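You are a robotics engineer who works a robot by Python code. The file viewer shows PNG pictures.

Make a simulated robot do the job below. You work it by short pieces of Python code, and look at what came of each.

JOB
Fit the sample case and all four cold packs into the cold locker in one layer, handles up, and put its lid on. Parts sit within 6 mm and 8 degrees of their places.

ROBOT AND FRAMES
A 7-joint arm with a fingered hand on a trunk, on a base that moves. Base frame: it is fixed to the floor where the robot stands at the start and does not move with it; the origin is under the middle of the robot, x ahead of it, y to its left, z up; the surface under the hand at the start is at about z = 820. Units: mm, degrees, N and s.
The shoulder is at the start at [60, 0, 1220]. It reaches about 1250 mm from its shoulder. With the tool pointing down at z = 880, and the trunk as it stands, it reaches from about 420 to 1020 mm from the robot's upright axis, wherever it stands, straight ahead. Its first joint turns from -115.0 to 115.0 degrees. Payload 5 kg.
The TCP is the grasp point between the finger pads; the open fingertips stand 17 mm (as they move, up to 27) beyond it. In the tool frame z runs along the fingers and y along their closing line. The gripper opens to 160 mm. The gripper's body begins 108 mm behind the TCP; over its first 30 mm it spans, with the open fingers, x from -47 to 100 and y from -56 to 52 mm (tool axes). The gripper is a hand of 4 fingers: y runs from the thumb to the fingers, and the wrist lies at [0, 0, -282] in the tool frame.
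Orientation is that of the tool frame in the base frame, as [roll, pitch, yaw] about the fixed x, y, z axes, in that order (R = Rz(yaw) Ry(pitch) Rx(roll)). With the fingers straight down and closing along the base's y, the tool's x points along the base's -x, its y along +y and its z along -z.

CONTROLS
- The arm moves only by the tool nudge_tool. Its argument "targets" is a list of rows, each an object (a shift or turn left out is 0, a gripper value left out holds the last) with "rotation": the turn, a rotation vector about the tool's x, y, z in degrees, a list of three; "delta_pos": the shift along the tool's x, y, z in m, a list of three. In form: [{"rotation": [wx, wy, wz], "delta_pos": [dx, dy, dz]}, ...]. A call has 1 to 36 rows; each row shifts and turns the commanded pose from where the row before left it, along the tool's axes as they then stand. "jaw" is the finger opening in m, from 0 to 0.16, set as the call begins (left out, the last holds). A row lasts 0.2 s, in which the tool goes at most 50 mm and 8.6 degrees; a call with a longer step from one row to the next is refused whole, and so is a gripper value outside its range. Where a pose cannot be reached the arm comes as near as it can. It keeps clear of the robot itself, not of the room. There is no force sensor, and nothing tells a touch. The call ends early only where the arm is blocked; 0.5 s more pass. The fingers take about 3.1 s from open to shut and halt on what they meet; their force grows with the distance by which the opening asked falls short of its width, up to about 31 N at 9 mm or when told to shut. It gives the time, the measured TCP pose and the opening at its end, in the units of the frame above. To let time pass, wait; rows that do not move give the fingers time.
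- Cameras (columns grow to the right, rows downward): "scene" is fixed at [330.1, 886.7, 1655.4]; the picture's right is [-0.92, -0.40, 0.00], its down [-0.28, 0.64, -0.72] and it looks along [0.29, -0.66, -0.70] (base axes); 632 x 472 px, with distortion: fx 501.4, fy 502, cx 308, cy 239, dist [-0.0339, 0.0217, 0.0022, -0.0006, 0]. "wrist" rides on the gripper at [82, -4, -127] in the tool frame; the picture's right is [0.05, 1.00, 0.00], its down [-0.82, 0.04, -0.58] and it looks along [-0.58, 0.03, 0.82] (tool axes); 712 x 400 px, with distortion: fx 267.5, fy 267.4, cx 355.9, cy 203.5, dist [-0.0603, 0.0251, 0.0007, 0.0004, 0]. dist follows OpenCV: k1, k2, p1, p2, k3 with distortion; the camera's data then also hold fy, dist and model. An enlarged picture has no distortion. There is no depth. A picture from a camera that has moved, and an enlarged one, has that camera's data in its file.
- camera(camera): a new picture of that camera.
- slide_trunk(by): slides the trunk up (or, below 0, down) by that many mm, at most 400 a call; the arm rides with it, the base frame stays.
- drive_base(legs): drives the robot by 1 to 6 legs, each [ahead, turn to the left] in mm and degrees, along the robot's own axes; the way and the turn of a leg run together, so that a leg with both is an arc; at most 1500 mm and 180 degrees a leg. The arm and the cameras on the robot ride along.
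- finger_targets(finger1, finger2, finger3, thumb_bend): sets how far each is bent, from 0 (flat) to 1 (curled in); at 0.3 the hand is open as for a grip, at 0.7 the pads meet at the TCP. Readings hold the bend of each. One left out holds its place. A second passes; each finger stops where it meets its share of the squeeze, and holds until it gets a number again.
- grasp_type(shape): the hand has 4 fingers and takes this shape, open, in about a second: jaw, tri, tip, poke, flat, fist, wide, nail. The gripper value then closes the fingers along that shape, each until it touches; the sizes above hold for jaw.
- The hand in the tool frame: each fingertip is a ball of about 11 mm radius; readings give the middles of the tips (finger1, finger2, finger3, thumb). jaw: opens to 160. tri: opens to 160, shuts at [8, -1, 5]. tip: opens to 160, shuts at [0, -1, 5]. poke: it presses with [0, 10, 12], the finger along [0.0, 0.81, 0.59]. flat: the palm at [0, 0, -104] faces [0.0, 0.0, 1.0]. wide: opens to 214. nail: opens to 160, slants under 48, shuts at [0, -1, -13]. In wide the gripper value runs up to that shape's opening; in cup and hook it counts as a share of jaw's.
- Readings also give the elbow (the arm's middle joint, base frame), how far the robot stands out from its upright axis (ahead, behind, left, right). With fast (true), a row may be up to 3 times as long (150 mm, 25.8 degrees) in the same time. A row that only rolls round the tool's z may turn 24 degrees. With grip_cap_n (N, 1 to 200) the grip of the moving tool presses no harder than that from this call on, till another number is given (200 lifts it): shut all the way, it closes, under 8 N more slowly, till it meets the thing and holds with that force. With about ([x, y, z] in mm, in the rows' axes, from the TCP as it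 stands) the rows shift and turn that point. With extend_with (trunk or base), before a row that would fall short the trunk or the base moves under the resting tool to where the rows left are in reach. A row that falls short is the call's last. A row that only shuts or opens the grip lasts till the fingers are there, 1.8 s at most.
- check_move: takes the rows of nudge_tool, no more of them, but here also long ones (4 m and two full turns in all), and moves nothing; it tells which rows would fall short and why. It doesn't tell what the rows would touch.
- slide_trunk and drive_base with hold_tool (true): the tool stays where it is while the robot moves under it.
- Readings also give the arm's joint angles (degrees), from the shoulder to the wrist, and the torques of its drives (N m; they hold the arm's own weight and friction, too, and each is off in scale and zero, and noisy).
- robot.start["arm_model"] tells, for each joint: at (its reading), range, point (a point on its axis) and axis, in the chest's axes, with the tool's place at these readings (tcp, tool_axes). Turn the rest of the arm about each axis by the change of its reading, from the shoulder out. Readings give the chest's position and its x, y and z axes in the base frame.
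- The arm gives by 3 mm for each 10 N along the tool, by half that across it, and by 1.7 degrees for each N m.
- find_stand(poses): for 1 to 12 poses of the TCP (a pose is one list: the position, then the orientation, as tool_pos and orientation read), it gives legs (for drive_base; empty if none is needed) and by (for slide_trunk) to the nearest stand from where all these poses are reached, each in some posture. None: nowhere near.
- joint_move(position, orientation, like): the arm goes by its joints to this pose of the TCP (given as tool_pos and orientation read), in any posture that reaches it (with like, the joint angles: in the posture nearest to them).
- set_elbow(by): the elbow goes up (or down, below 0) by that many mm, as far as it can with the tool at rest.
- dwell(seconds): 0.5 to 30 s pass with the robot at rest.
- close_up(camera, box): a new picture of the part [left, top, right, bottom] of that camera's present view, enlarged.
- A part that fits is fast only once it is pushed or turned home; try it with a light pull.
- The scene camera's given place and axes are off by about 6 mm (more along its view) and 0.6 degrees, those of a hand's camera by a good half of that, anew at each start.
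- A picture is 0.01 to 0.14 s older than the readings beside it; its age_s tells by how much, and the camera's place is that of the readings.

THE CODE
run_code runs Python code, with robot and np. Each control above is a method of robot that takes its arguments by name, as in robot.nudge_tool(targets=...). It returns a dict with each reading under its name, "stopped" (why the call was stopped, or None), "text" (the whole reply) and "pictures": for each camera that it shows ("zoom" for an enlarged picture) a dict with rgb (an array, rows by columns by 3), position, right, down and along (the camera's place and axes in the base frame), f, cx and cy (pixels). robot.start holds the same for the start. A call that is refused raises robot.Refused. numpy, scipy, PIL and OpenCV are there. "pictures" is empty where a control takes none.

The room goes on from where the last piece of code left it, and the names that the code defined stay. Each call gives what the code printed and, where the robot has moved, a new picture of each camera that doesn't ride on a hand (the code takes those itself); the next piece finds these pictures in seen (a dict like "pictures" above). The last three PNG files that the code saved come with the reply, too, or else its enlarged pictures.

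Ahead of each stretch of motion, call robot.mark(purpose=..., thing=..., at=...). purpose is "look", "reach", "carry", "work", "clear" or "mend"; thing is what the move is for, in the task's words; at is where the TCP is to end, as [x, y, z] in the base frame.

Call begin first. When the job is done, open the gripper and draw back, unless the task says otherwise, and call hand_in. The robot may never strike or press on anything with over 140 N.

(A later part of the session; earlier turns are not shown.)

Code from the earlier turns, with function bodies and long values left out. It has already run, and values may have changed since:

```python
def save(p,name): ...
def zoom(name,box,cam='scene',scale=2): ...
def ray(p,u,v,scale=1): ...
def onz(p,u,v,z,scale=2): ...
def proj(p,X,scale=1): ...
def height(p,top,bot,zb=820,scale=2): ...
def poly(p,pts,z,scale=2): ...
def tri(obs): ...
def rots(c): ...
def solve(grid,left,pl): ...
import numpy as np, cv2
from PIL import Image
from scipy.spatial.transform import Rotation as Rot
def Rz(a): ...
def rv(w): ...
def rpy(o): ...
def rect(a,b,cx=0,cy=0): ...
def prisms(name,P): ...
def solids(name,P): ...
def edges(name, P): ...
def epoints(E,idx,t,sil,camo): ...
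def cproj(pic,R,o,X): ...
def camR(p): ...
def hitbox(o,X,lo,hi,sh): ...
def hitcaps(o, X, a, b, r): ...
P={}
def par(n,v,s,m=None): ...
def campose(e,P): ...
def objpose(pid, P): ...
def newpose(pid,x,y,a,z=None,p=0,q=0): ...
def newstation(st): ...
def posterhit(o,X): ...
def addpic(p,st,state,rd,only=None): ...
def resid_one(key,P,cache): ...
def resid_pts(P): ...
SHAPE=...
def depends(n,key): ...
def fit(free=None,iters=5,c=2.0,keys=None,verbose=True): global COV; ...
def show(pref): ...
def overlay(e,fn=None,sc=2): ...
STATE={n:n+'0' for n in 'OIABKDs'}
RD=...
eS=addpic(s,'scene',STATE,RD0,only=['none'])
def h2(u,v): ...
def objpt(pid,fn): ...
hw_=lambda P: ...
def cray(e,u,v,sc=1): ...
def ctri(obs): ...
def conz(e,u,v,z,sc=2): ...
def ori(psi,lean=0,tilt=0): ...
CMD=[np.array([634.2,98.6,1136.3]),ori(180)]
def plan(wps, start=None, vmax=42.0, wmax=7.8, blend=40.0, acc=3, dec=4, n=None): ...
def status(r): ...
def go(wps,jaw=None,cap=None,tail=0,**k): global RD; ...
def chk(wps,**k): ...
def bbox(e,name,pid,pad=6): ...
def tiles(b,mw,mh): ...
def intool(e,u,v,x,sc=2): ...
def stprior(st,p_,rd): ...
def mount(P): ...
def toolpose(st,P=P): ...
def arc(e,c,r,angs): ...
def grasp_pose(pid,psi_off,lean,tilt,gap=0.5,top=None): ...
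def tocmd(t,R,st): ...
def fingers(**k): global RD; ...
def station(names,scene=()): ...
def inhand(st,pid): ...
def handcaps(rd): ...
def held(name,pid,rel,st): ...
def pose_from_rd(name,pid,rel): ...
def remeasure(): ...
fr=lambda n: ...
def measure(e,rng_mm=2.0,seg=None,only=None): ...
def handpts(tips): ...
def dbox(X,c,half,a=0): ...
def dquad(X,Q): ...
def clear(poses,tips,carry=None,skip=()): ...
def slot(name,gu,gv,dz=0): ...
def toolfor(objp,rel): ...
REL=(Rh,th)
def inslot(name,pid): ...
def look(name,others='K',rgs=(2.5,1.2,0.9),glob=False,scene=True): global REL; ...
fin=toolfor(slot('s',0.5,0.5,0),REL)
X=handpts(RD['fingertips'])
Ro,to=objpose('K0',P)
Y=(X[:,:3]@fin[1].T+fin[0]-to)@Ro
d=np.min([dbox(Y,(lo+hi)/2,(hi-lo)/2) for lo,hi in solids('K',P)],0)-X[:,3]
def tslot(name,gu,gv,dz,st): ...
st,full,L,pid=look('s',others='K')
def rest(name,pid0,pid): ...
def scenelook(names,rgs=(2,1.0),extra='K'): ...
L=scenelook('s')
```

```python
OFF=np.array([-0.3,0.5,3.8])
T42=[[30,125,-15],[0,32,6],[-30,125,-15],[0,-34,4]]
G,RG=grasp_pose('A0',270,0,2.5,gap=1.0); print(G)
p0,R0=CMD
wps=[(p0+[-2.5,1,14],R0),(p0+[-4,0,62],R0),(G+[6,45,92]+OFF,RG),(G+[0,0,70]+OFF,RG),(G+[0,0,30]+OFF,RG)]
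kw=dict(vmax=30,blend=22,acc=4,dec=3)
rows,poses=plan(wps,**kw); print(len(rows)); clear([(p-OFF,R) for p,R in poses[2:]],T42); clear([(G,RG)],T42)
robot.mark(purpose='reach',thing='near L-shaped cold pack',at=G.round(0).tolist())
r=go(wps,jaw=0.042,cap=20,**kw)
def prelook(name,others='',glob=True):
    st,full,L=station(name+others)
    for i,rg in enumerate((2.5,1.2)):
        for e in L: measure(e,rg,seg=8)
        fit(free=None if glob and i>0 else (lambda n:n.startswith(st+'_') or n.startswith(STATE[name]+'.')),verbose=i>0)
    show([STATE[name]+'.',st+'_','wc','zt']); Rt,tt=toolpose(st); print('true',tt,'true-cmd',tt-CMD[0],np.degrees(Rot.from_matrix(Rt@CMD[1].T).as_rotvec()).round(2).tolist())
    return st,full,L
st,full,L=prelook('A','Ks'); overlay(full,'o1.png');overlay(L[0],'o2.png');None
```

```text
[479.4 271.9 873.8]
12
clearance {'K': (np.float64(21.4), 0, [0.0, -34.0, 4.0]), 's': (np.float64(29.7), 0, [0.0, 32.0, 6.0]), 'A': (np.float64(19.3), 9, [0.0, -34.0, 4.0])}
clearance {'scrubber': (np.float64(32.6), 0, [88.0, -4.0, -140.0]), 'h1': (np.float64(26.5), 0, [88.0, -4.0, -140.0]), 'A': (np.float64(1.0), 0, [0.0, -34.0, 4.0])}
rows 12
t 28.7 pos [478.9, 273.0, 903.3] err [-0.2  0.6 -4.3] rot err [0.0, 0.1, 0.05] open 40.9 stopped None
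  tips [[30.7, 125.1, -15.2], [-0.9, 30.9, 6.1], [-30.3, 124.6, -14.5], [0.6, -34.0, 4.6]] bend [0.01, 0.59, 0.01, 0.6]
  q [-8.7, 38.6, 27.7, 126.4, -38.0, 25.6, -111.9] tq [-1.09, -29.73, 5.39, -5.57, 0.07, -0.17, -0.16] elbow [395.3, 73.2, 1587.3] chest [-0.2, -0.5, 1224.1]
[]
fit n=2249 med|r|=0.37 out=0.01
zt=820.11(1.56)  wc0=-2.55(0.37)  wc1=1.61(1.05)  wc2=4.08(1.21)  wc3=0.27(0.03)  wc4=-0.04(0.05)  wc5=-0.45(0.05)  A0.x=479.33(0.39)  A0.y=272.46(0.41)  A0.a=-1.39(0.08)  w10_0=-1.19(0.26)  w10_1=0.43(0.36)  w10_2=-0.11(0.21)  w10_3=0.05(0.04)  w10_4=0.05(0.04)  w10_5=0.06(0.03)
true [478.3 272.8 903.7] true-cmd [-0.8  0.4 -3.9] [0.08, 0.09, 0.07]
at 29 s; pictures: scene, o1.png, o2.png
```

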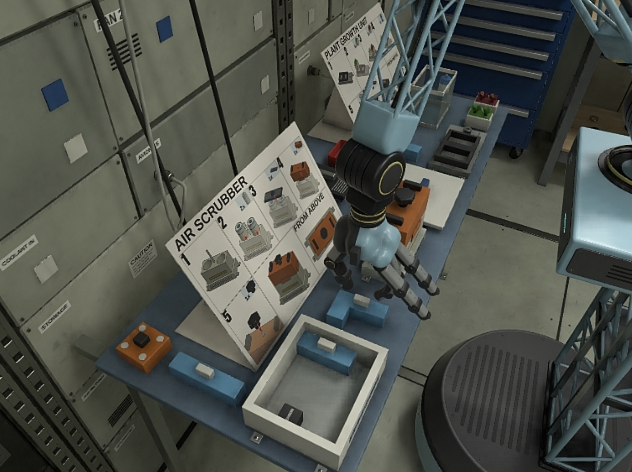

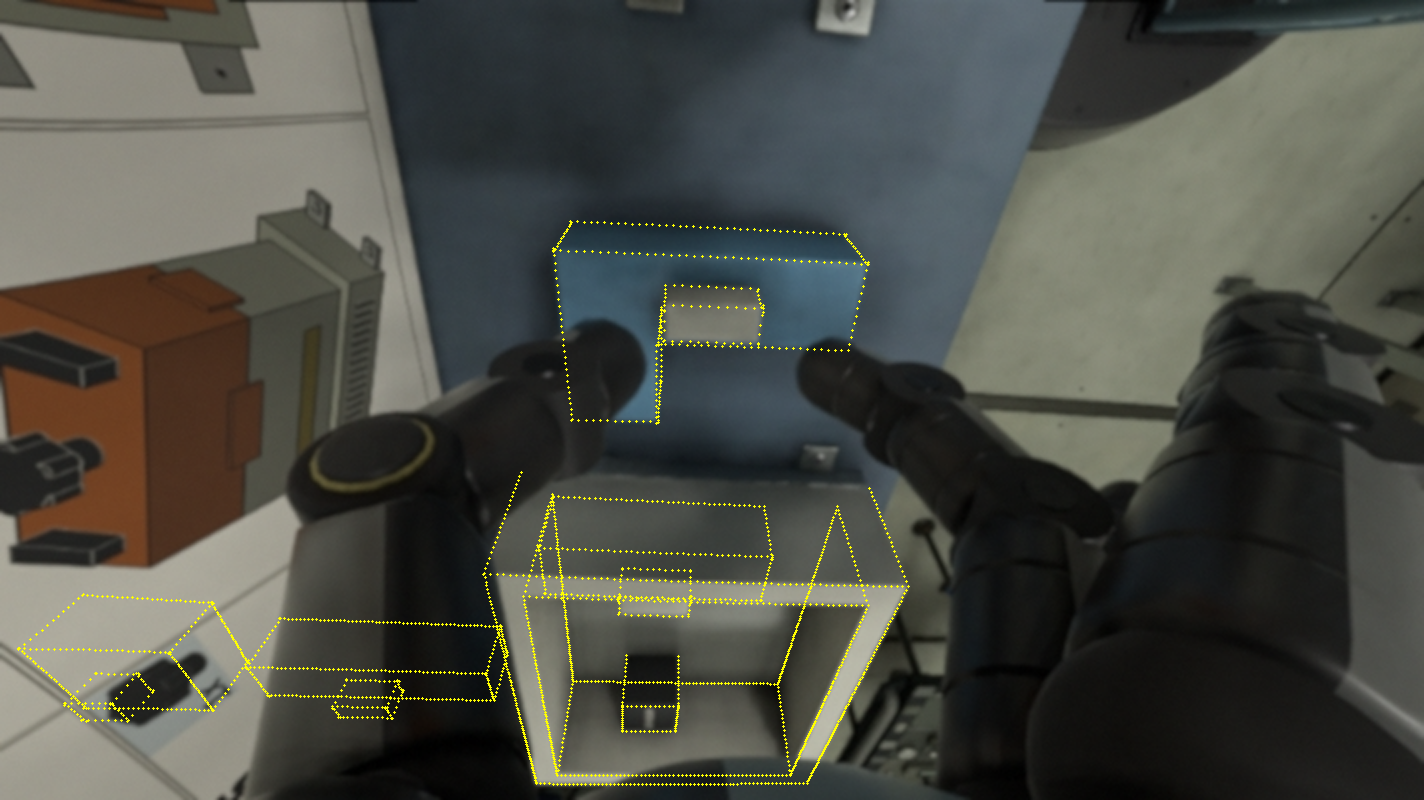

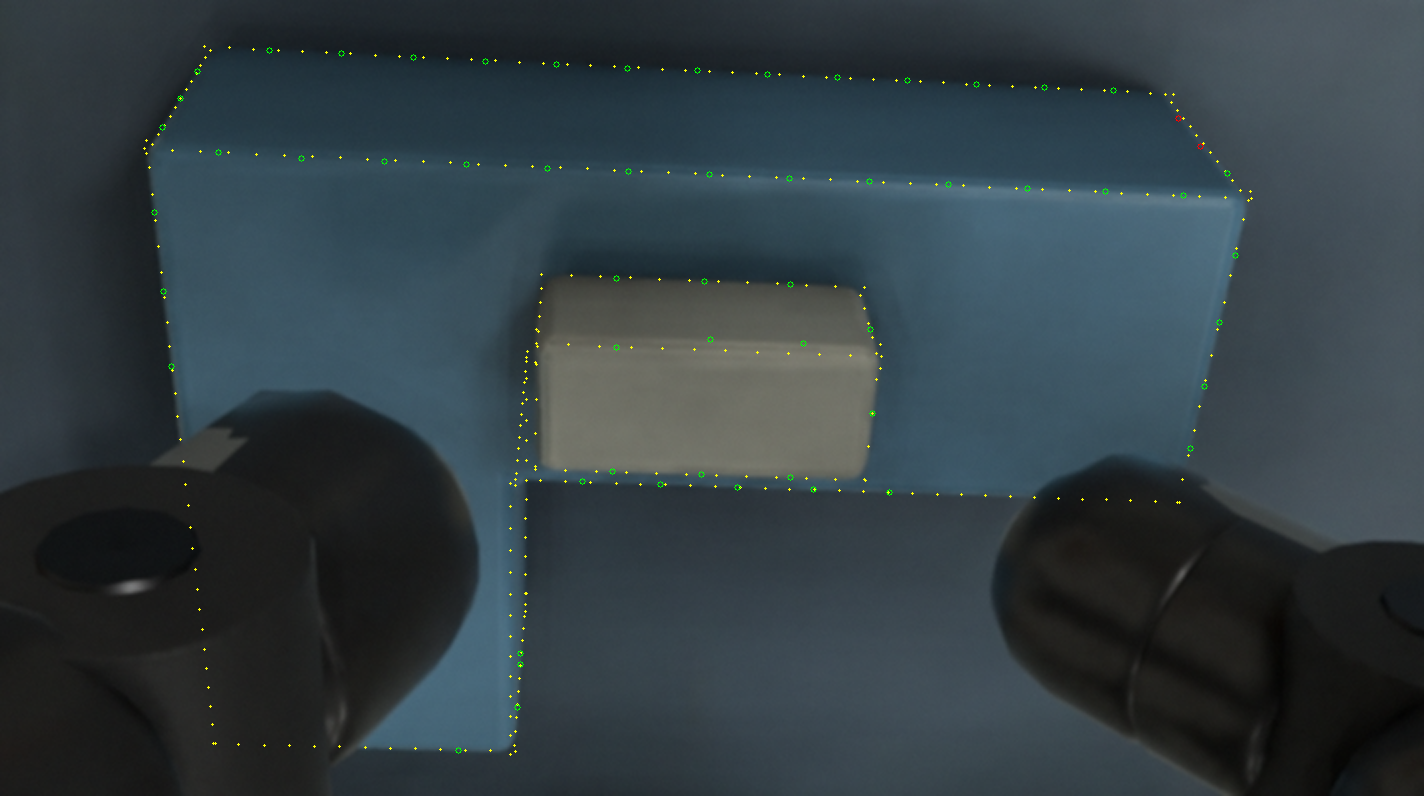

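```python
G,RG=grasp_pose('A0',270,0,2.5,gap=1.0); G=G+[0,1.0,0]
r=go([tocmd(G,RG,st)],vmax=14,acc=2,dec=3)
def tipsin(st,pid):
    Rh,th=inhand(st,pid); print('tips in part frame',[Rh.T@(np.array(RD['fingertips'][k])-th)-[0,0,P['H']] for k in (1,3)])
st,full,L=prelook('A','K',glob=False); tipsin(st,'A0')
```

```text
rows 5
t 29.9 pos [479.4, 273.4, 874.3] err [-0.9  0.4 -2.7] rot err [0.09, 0.19, 0.16] open 40.8 stopped None
  tips [[30.7, 125.1, -15.2], [-0.9, 30.9, 6.1], [-30.3, 124.6, -14.5], [1.1, -32.6, 4.4]] bend [0.01, 0.59, 0.01, 0.6]
  q [-11.4, 41.5, 24.5, 125.8, -40.6, 22.7, -109.6] tq [-0.77, -29.78, 4.91, -4.41, 0.12, 0.11, -0.18] elbow [408.9, 88.1, 1568.9] chest [0.5, -0.4, 1224.4]
[]
fit n=320 med|r|=0.26 out=0.02
zt=820.11(0.00)  wc0=-2.55(0.00)  wc1=1.61(0.00)  wc2=4.08(0.00)  wc3=0.27(0.00)  wc4=-0.04(0.00)  wc5=-0.45(0.00)  A0.x=479.32(0.03)  A0.y=272.46(0.03)  A0.a=-1.43(0.05)  w11_0=0.27(0.13)  w11_1=-0.24(0.08)  w11_2=0.39(0.10)  w11_3=0.02(0.02)  w11_4=0.13(0.04)  w11_5=0.01(0.02)
true [478.7 274.4 875.1] true-cmd [-1.6  1.4 -1.9] [0.08, 0.24, 0.17]
tips in part frame [array([-31.8,   2.8,  16.8]), array([31.7,  1. , 15.5])]
at 30 s; pictures: scene, 116_zoom.png, 117_zoom.png
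```

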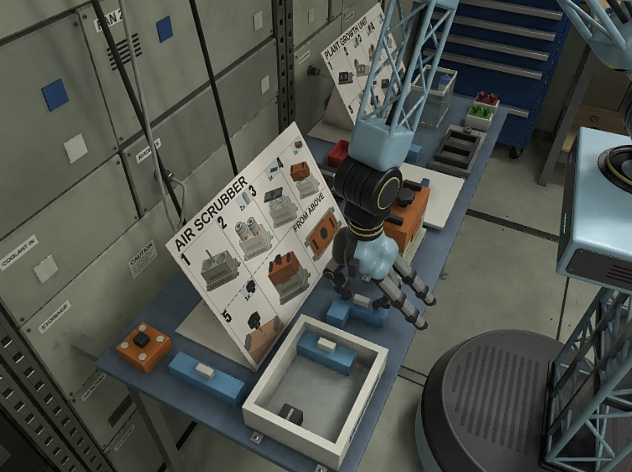

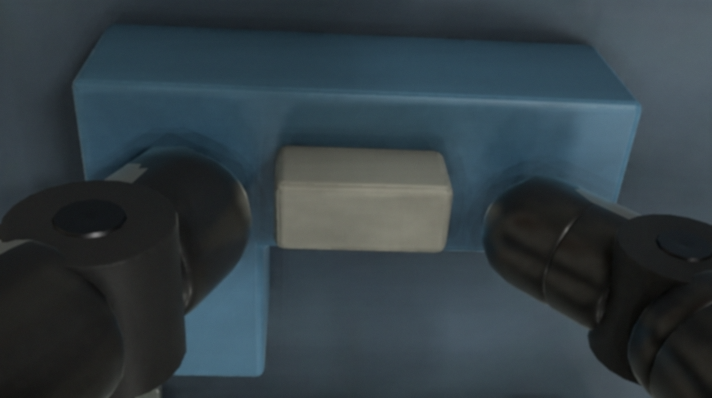

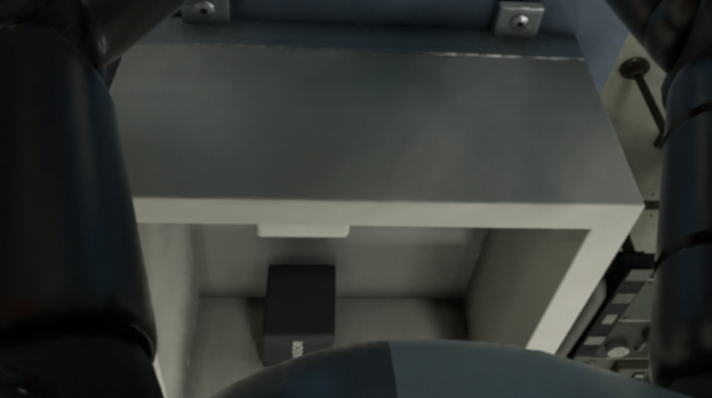

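```python
e=addpic(robot.close_up(camera='scene',box=[330,272,395,322])['pictures']['zoom'],'scene',STATE,RD,only=['none'])
im=cv2.resize(np.clip(e['pic']['rgb']*1.6,0,255).astype(np.uint8),None,fx=2,fy=2,interpolation=cv2.INTER_CUBIC)
Rt,tt=toolpose(st); R_,o_=campose(e,P)
for k,rad in ((1,11),(3,13)):
    X=tt+Rt@np.array(RD['fingertips'][k]); uv,dep=cproj(e['pic'],R_,o_,X); c=tuple(int(x) for x in (uv[0]+0.5)*2)
    cv2.circle(im,c,int(2*rad*e['pic']['f']/dep[0]),(255,255,0),1); cv2.circle(im,c,2,(255,0,0),-1)
    Xb=X.copy(); Xb[2]=P['zt']+P['H']; uv,_=cproj(e['pic'],R_,o_,Xb); cv2.circle(im,tuple(int(x) for x in (uv[0]+0.5)*2),3,(0,255,0),-1)
Image.fromarray(im).save('o1.png')
```

```text
at 30 s; pictures: o1.png
```

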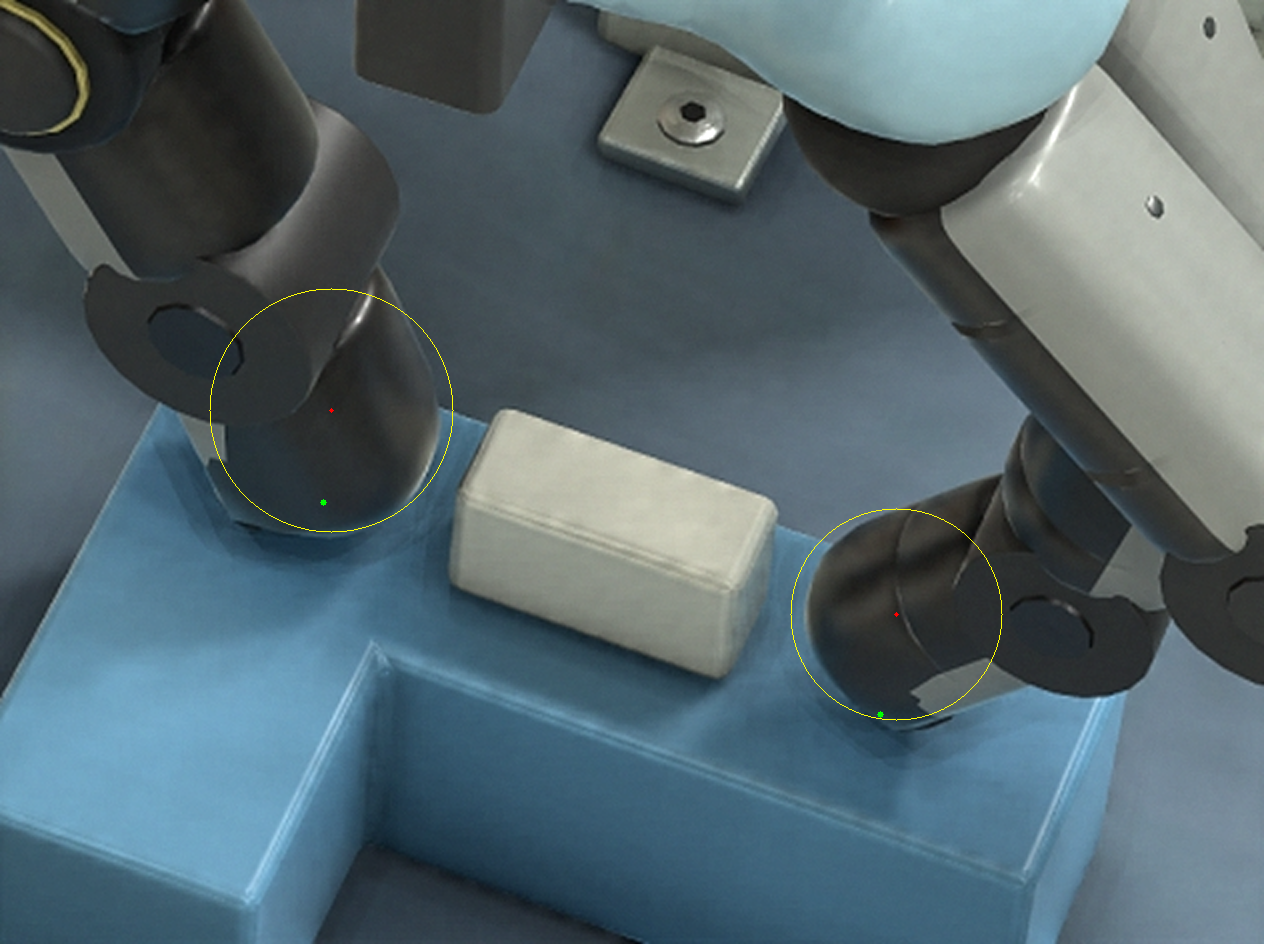

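```python
G,RG=grasp_pose('A0',270,0,1.2,gap=1.3); G=G+[0,1.0,0]
r=go([tocmd(G,RG,st)],n=1)
ZR=dict(rotation=[0,0,0],delta_pos=[0,0,0])
def grip(jaw,cap=None,n=1):
    global RD
    kw={'grip_cap_n':cap} if cap else {}
    r=robot.nudge_tool(targets=[ZR]*n,jaw=jaw,**kw); RD=r; status(r); return r
r=grip(0.0,20)
st,full,L=prelook('A','K',glob=False); tipsin(st,'A0'); REL=inhand(st,'A0'); overlay(L[0],'o1.png');None
```

```text
rows 1
t 30.5 pos [480.6, 271.6, 873.3] err [-0.4 -0.4 -1.4] rot err [-0.03, -0.16, -0.1] open 41.0 stopped None
  tips [[30.7, 125.1, -15.2], [-0.9, 30.9, 6.1], [-30.3, 124.6, -14.5], [-0.1, -31.4, 4.1]] bend [0.01, 0.59, 0.01, 0.6]
  q [-13.9, 40.7, 21.7, 126.7, -42.3, 20.4, -106.9] tq [-0.34, -29.01, 3.39, -4.34, -0.01, 0.12, -0.15] elbow [401.6, 100.7, 1572.8] chest [0.4, -0.4, 1224.3]
[]
t 31.6 pos [481.3, 271.8, 874.3] err [ 0.3 -0.2 -0.4] rot err [0.06, -0.36, -0.2] open 28.0 stopped None
  tips [[30.7, 125.1, -15.2], [0.2, 27.5, 6.9], [-30.3, 124.6, -14.5], [0.1, -25.3, 4.8]] bend [0.01, 0.61, 0.01, 0.65]
  q [-14.0, 40.6, 21.6, 126.6, -42.4, 20.4, -106.7] tq [-0.95, -27.05, 5.15, -3.02, 0.37, 0.14, -0.24] elbow [399.0, 102.5, 1573.3] chest [0.5, -0.5, 1224.3]
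fit n=373 med|r|=0.27 out=0.02
zt=820.11(0.00)  wc0=-2.55(0.00)  wc1=1.61(0.00)  wc2=4.08(0.00)  wc3=0.27(0.00)  wc4=-0.04(0.00)  wc5=-0.45(0.00)  A0.x=479.31(0.02)  A0.y=272.45(0.03)  A0.a=-1.46(0.04)  w12_0=-0.39(0.14)  w12_1=0.05(0.08)  w12_2=-0.41(0.10)  w12_3=-0.06(0.03)  w12_4=0.04(0.04)  w12_5=0.12(0.02)
true [481.6 272.3 873.2] true-cmd [ 0.6  0.3 -1.5] [-0.02, -0.34, -0.17]
tips in part frame [array([-25.3,  -0.2,  12.9]), array([27.5, -0.4, 14.5])]
at 32 s; pictures: scene, o1.png
```

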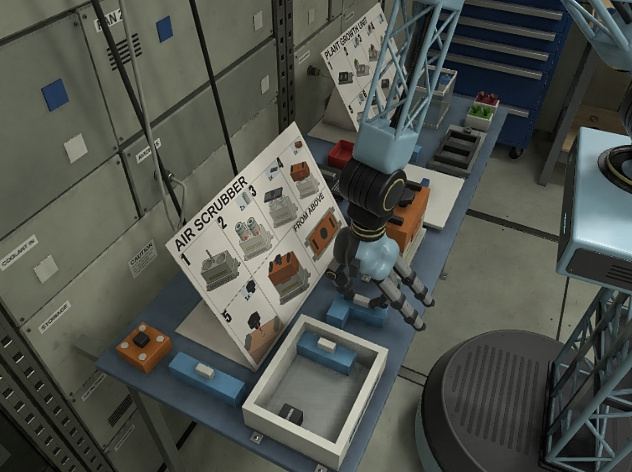

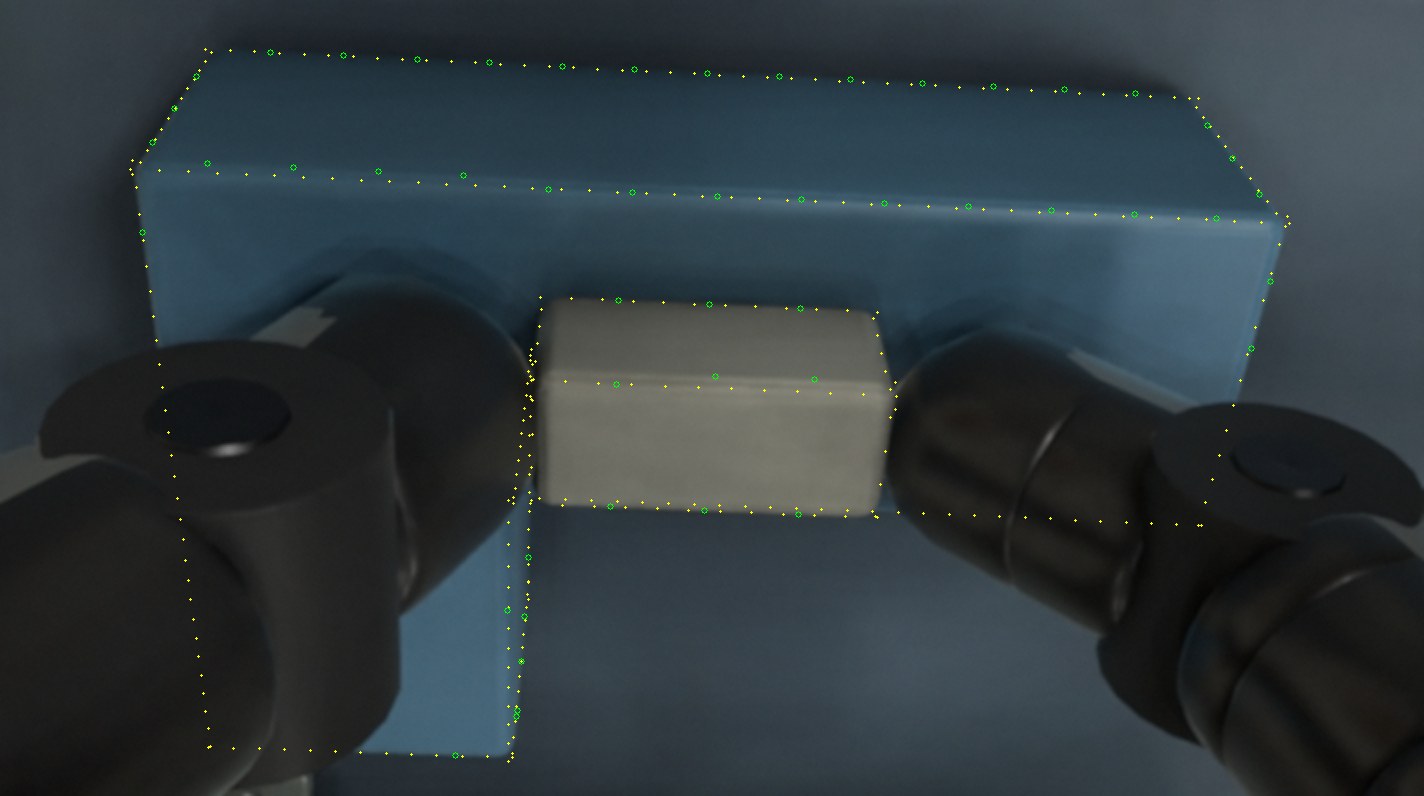

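```python
def slerp(Ra,Rb,s): return Ra@Rot.from_rotvec(Rot.from_matrix(Ra.T@Rb).as_rotvec()*s).as_matrix()
OFF=np.array([0,0,3.0])
hov=toolfor(slot('A',2,2,71),REL); fin=toolfor(slot('A',0.5,0.5,0),REL); print(hov[0],fin[0])
p0,R0=CMD
wps=[(p0+[0,0,45],R0),(p0+[0,10,92],Rz(-25)@R0),((p0+hov[0])/2+[0,0,68],Rz(-95)@R0),(hov[0]+OFF+[0,-12,14],Rz(20)@hov[1]),(hov[0]+OFF,hov[1])]
kw=dict(vmax=28,wmax=8.2,blend=28,acc=3,dec=3)
rows,poses=plan(wps,**kw); print(len(rows),max(np.linalg.norm(x['rotation']) for x in rows)); clear([(p-OFF,R) for p,R in poses],RD['fingertips'],('A',REL)); clear([fin],RD['fingertips'],None,skip='A'); chk(wps,**kw)
```

```text
[465.1 445.8 958.2] [463.5 444.4 887.2]
27 8.045629102189585
clearance {'scrubber': (np.float64(36.9), 0, [88.0, -4.0, -140.0]), 'h1': (np.float64(29.9), 0, [88.0, -4.0, -140.0]), 'K': (np.float64(11.9), 26, [-54.0, -28.0, 53.0]), 's': (np.float64(24.1), 26, [-17.0, 37.0, 53.0])}
clearance {'K': (np.float64(4.6), 0, [0.0, -36.0, -18.0]), 's': (np.float64(11.8), 0, [0.0, 28.0, 7.0])}
27 every row is in reach
fingertips at the last pose, as now bent (base frame): [[592.0, 468.0, 973.0], [493.0, 444.0, 950.0], [588.0, 408.0, 973.0], [440.0, 448.0, 951.0]]
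at 32 s; pictures: scene
```

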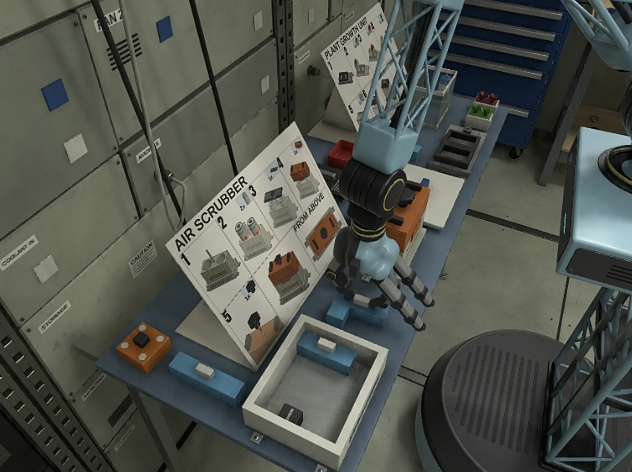

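```python
robot.mark(purpose='carry',thing='near L-shaped cold pack',at=fin[0].round(0).tolist())
wps[-1]=(wps[-1][0]+[0,0,4],wps[-1][1])
r=go(wps,**kw)
st,full,L,pid=look('A',others='Ks',rgs=(4,2.5,1.2,0.9),glob=False)
overlay(full,'o1.png');overlay(L[0],'o2.png');overlay(L[-1],'o3.png');print(len(L))
```

```text
rows 27
t 37.3 pos [465.7, 444.9, 961.3] err [ 0.6 -0.9 -3.9] rot err [0.11, 0.01, 0.23] open 28.4 stopped None
  tips [[30.6, 99.4, 2.5], [-0.6, 26.9, 6.0], [-29.9, 94.3, 3.9], [0.0, -22.9, 3.9]] bend [0.23, 0.63, 0.27, 0.64]
  q [-58.8, 35.4, -13.7, 113.3, 14.2, 32.4, 39.4] tq [-1.15, -33.12, -2.32, -9.89, -0.1, -0.29, -0.2] elbow [237.3, 271.8, 1603.3] chest [0.5, -0.3, 1224.0]
[]
fit n=235 med|r|=0.37 out=0.01
A14.x=468.40(0.08)  A14.y=447.20(0.08)  A14.a=176.81(0.10)  A14.z=908.06(0.13)  A14.p=1.03(0.12)  A14.q=0.37(0.20)  w13_0=-1.06(0.16)  w13_1=1.00(0.14)  w13_2=-0.85(0.06)  w13_3=-0.04(0.03)  w13_4=0.06(0.04)  w13_5=0.40(0.03)
A: gap u 2.93 v 3.73  above floor 73.94  rot(u,v,z) [1.0, 0.43, 0.43]
true-cmd [ 0.7  1.  -4.5] [0.16, 0.04, 0.55] | top in tool [-0.1  2.7 19.1] tips [array([-24. ,   0.4,  13.6]), array([25.8, -0.4, 14.8])]
5
at 37 s; pictures: scene, o1.png, o2.png, o3.png
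```

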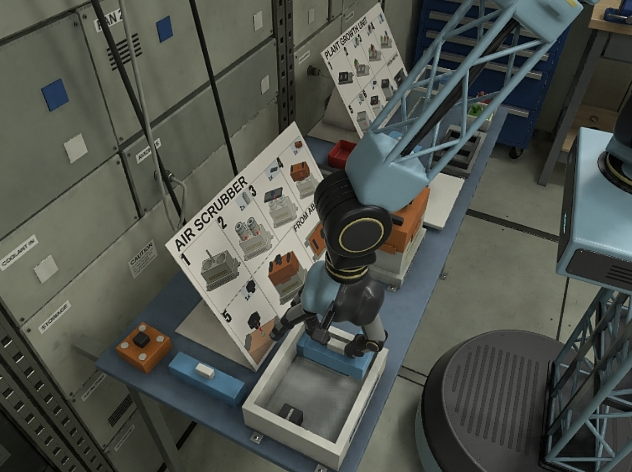

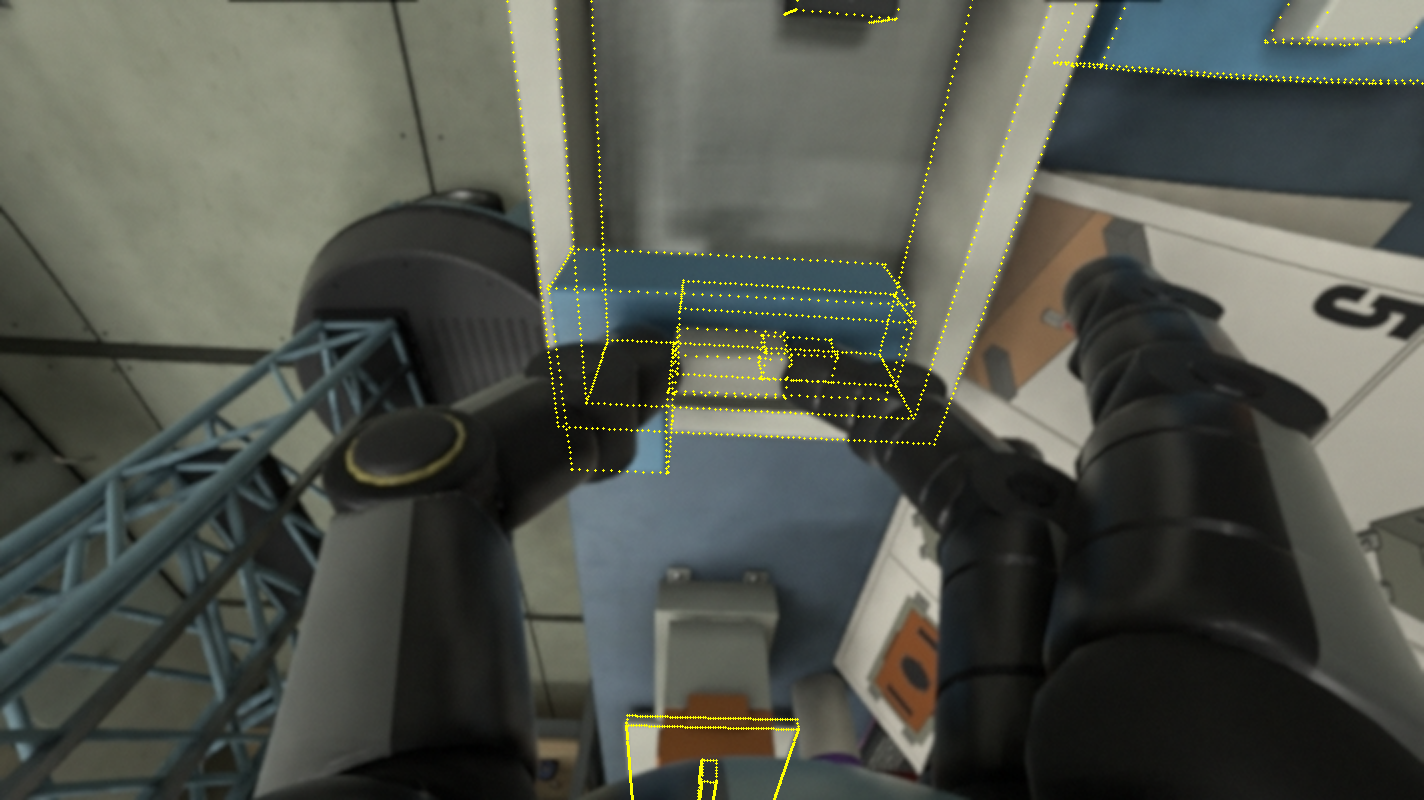

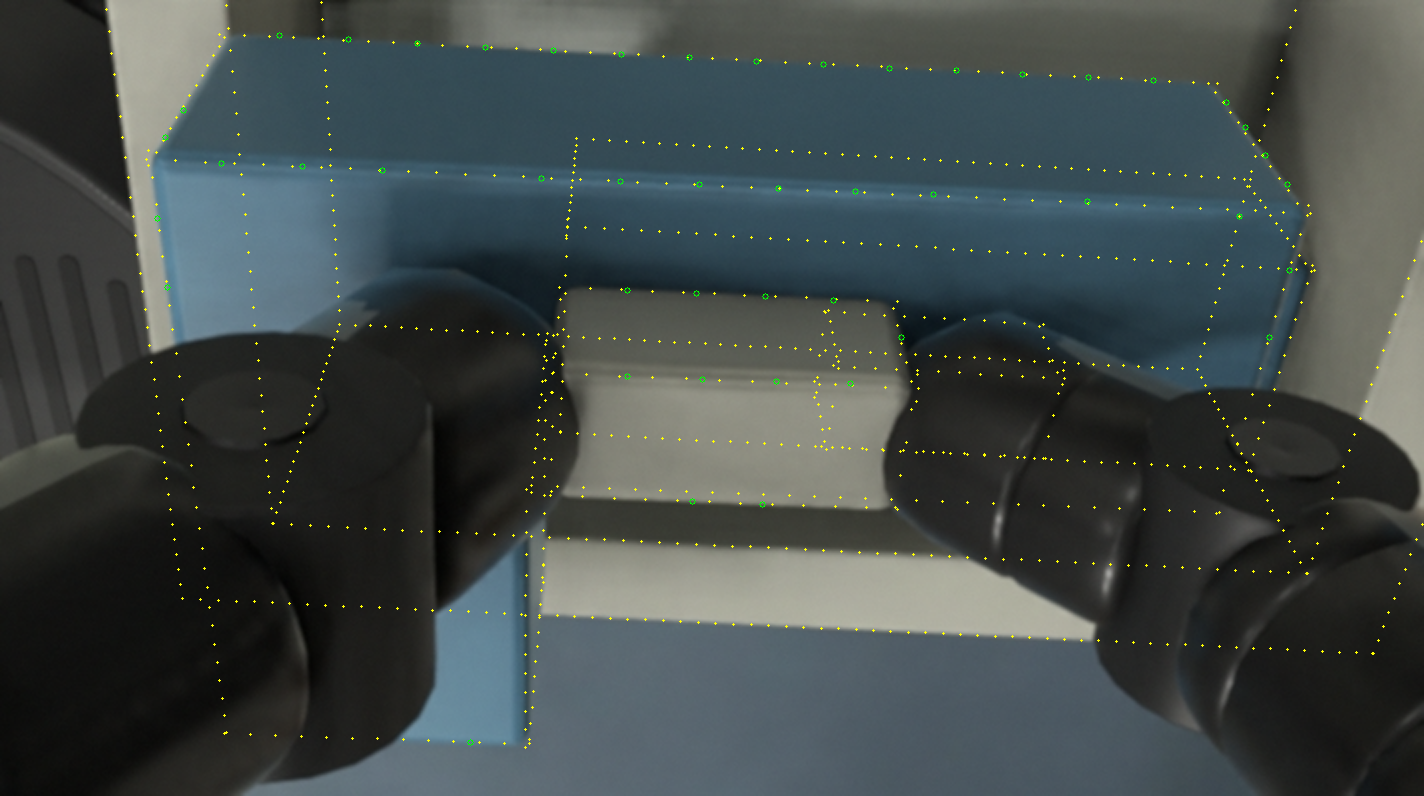

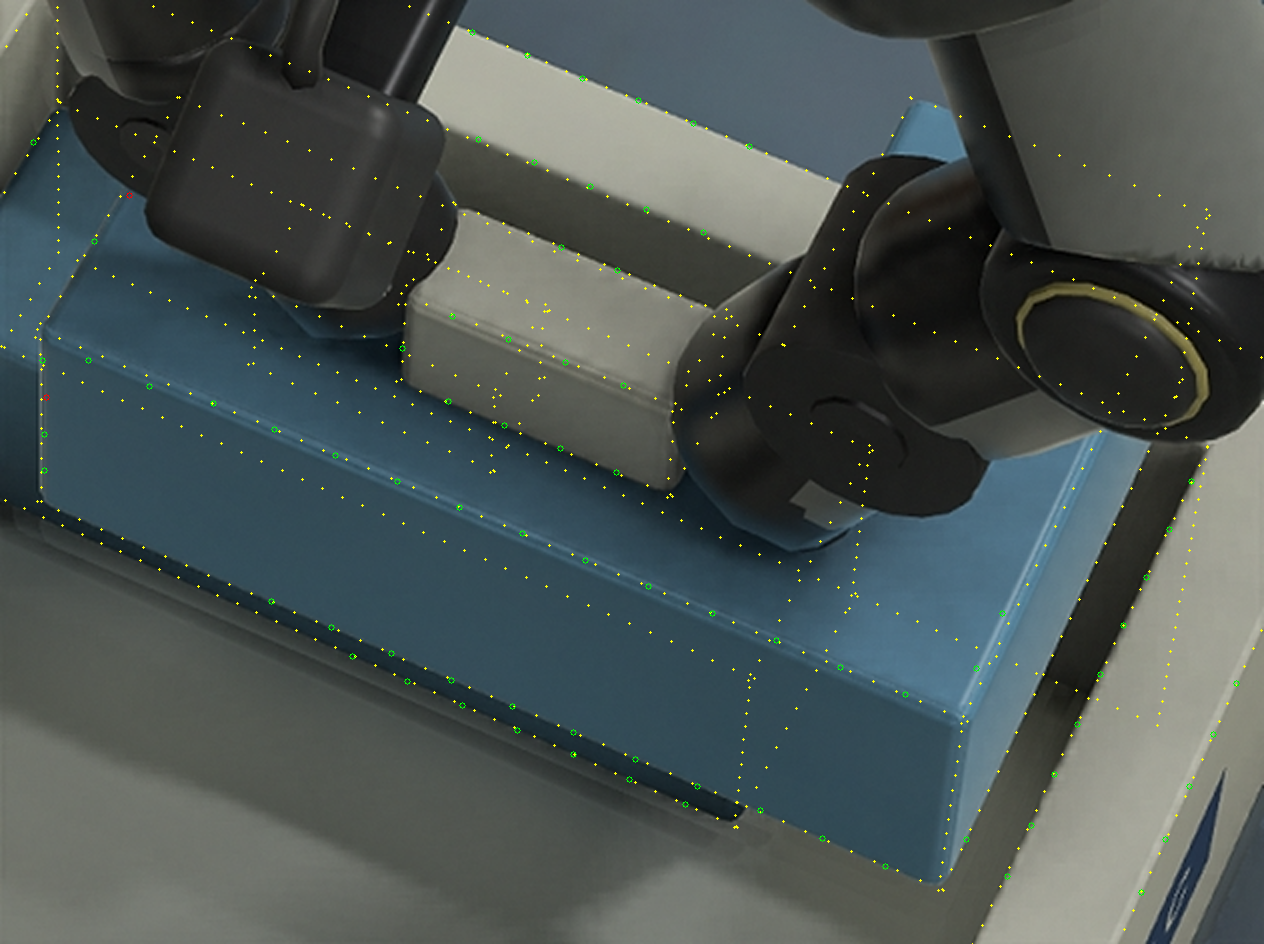

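```python
fit(); show(['K0.','sin.','wc']+SHAPE); inslot('s','sin'); inslot('A',pid); REL=inhand(st,pid)
r=go([tslot('A',2.0,2.0,39,st)],vmax=14,acc=2,dec=3)
r=fingers(finger1=0.0,finger3=0.0,finger2=0.7,thumb_bend=0.7)
st,full,L,pid=look('A',others='Ks')
overlay(full,'o1.png');overlay(L[-1],'o3.png');None
```

```text
fit n=2779 med|r|=0.37 out=0.01
cell=35.93(0.04)  gap=1.06(0.08)  H=33.61(0.08)  hl=31.89(0.10)  hw=14.17(0.14)  hh=17.10(0.09)  rr=1.81(0.12)  rh=2.29(0.19)  kw=22.08(0.15)  Ka=145.54(0.14)  Kb=181.62(0.16)  Kt=13.86(0.03)  Kf=14.04(0.08)  Kh=73.30(0.10)  sw=34.47(0.10)  sx=18.10(0.04)  sy=72.23(0.09)  sh=33.82(0.12)  rs=0.96(0.21)  Da=173.07(0.24)  Db=209.71(0.54)  Dp=7.48(0.38)  Dh=17.78(0.28)  rd=2.00(0.45)  dw=16.00(2.00)  dl=60.00(10.00)  dh=22.00(5.00)  wc0=-2.82(0.24)  wc1=1.74(0.81)  wc2=3.35(0.99)  wc3=0.27(0.03)  wc4=-0.01(0.04)  wc5=-0.47(0.04)  K0.x=487.32(0.30)  K0.y=479.13(0.29)  K0.a=-3.65(0.05)  rk=0.26(0.05)  tp=0.00(0.00)  sin.x=501.78(0.26)  sin.y=405.11(0.27)  sin.a=-3.89(0.18)
s: gap u 0.27 v 0.43  above floor 0.00  rot(u,v,z) [0.0, 0.0, -0.24]
A: gap u 2.93 v 3.75  above floor 73.90  rot(u,v,z) [0.98, 0.41, 0.45]
rows 5
t 38.6 pos [464.8, 446.0, 924.8] err [ 1.   1.  -5.5] rot err [-0.13, -0.26, 0.19] open 28.4 stopped None
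  tips [[30.6, 99.4, 2.5], [-0.6, 26.9, 6.0], [-29.9, 94.3, 3.9], [0.0, -22.9, 3.9]] bend [0.23, 0.63, 0.27, 0.64]
  q [-59.4, 39.0, -13.6, 113.0, 14.2, 29.6, 40.5] tq [-1.3, -34.51, -2.0, -8.96, 0.04, -0.29, -0.18] elbow [245.9, 292.0, 1581.7] chest [0.7, -0.2, 1223.9]
[]
t 39.8 pos [464.3, 446.3, 925.3] err [ 0.5  1.3 -5. ] rot err [-0.13, -0.26, 0.19] open 135.5 stopped None
  tips [[30.3, 123.8, -14.0], [-0.2, 29.5, 10.3], [-29.8, 124.6, -15.2], [0.4, -22.0, 8.9]] bend [0.01, 0.6, 0.0, 0.7]
  q [-59.4, 39.0, -13.6, 113.1, 14.3, 29.6, 40.5] tq [0.13, -34.26, -2.52, -9.55, -0.06, -0.33, -0.25] elbow [244.4, 293.0, 1583.2] chest [0.5, -0.2, 1224.0]
fit n=230 med|r|=0.36 out=0.04
A15.x=469.78(0.10)  A15.y=446.54(0.12)  A15.a=175.94(0.09)  A15.z=869.10(0.25)  A15.p=-0.24(0.13)  A15.q=-1.96(0.20)  w14_0=0.23(0.16)  w14_1=-0.14(0.14)  w14_2=0.11(0.07)  w14_3=-0.14(0.03)  w14_4=0.10(0.04)  w14_5=0.02(0.03)
A: gap u 3.98 v 3.81  above floor 34.11  rot(u,v,z) [-0.11, -1.97, -0.41]
true-cmd [ 0.4  1.  -5.4] [-0.1, -0.01, 0.15] | top in tool [ 1.4  4.  22.3] tips [array([-25.7,   1.4,  11.6]), array([25.8,  0.7, 13.8])]
at 40 s; pictures: scene, o1.png, o3.png
```

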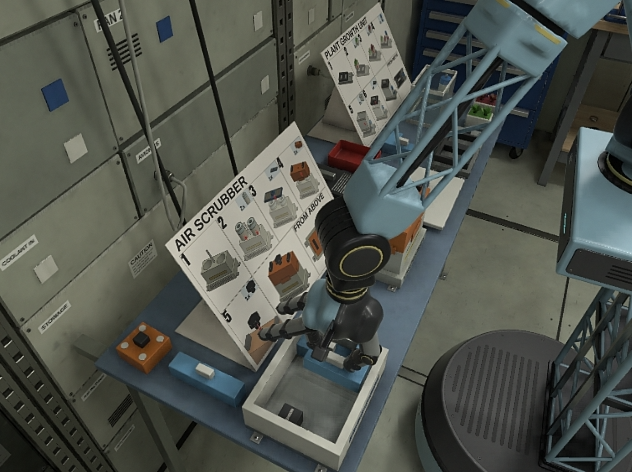

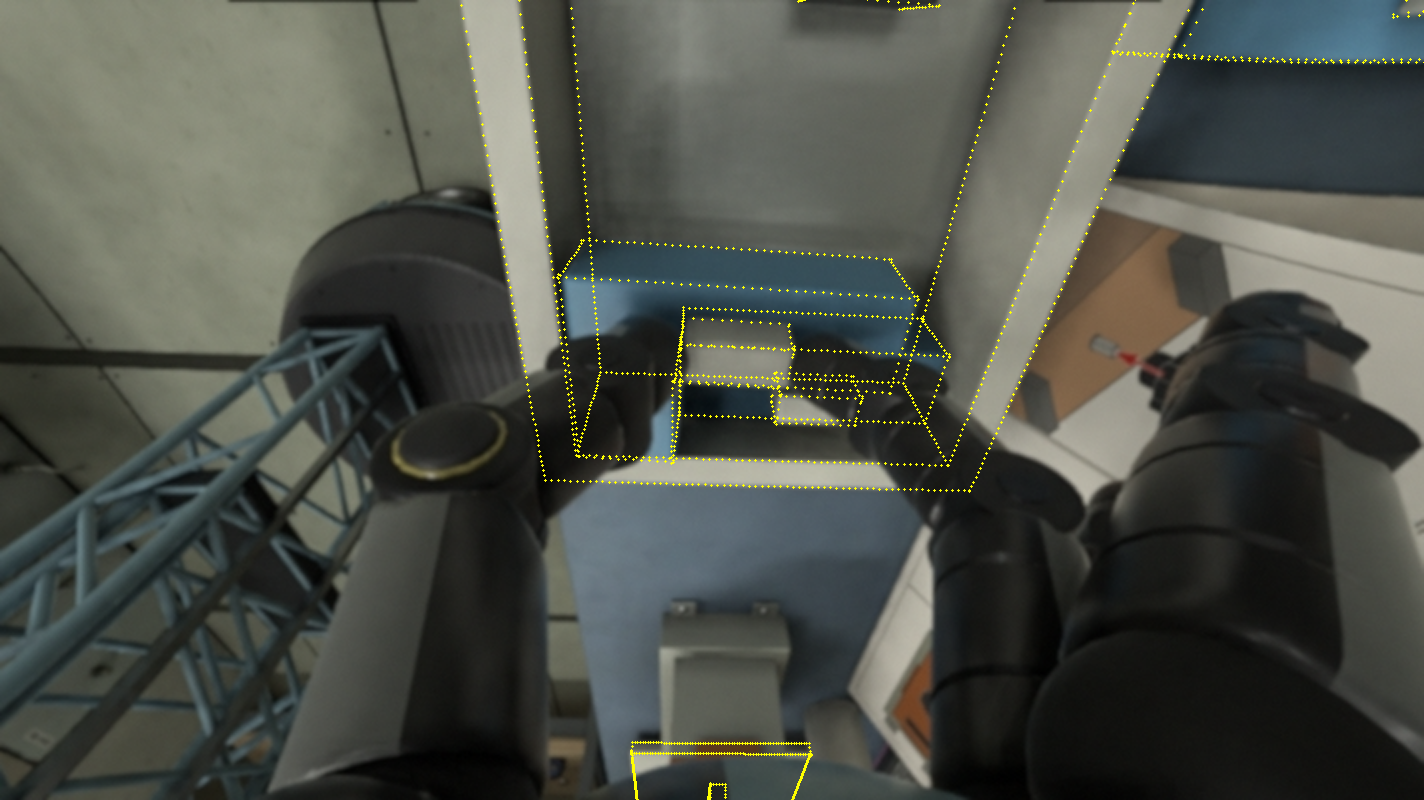

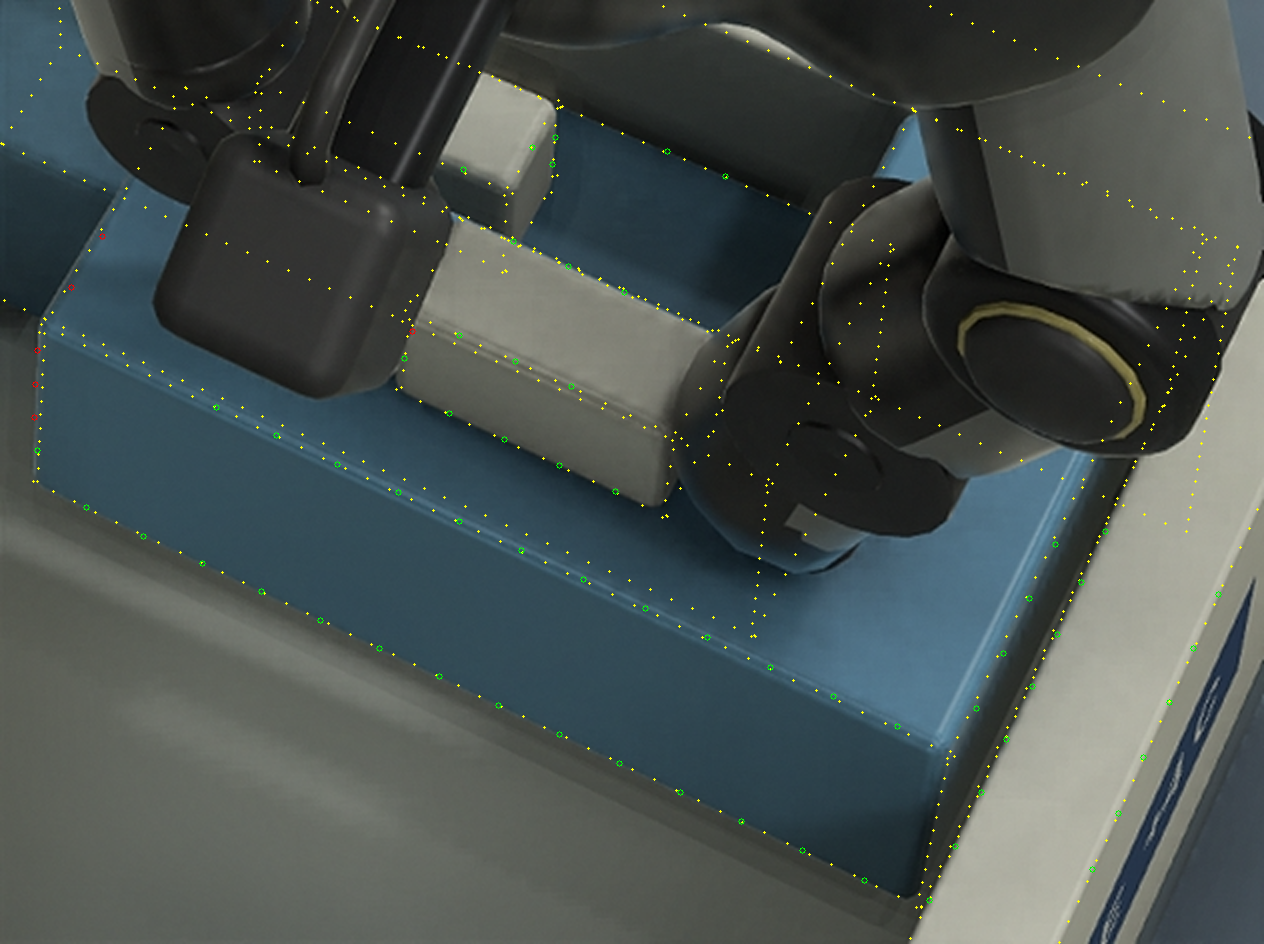

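```python
_hc=handcaps
def handcaps2(rd):
    C=_hc(rd); R=rpy(rd['orientation']); t=np.array(rd['tool_pos'])
    return C,[(t+R@[86,-6,-134],t+R@[95,-6,-146],20),(t+R@[40,-6,-150],t+R@[86,-6,-140],12)]
_addpic=addpic
def addpic(p,st,state,rd,only=None):
    e=_addpic(p,st,state,rd,only)
    if st=='scene': e['caps']=e['caps']+handcaps2(rd)[1]
    return e
for e in L:
    if e['st']=='scene': e['caps']=e['caps']+handcaps2(RD)[1]
fr=lambda n:n.startswith(pid+'.') or n.startswith(st+'_')
for rg in (2,1.2,0.9):
    for e in L: measure(e,rg,seg=6)
    fit(free=fr)
REL=inhand(st,pid); inslot('A',pid); overlay(L[0],'o1.png'); overlay(L[-1],'o2.png');None
```

```text
fit n=266 med|r|=0.37 out=0.02
fit n=268 med|r|=0.33 out=0.01
fit n=263 med|r|=0.28 out=0.01
A: gap u 4.87 v 3.30  above floor 32.91  rot(u,v,z) [0.28, -1.42, -0.64]
at 40 s; pictures: o1.png, o2.png
```

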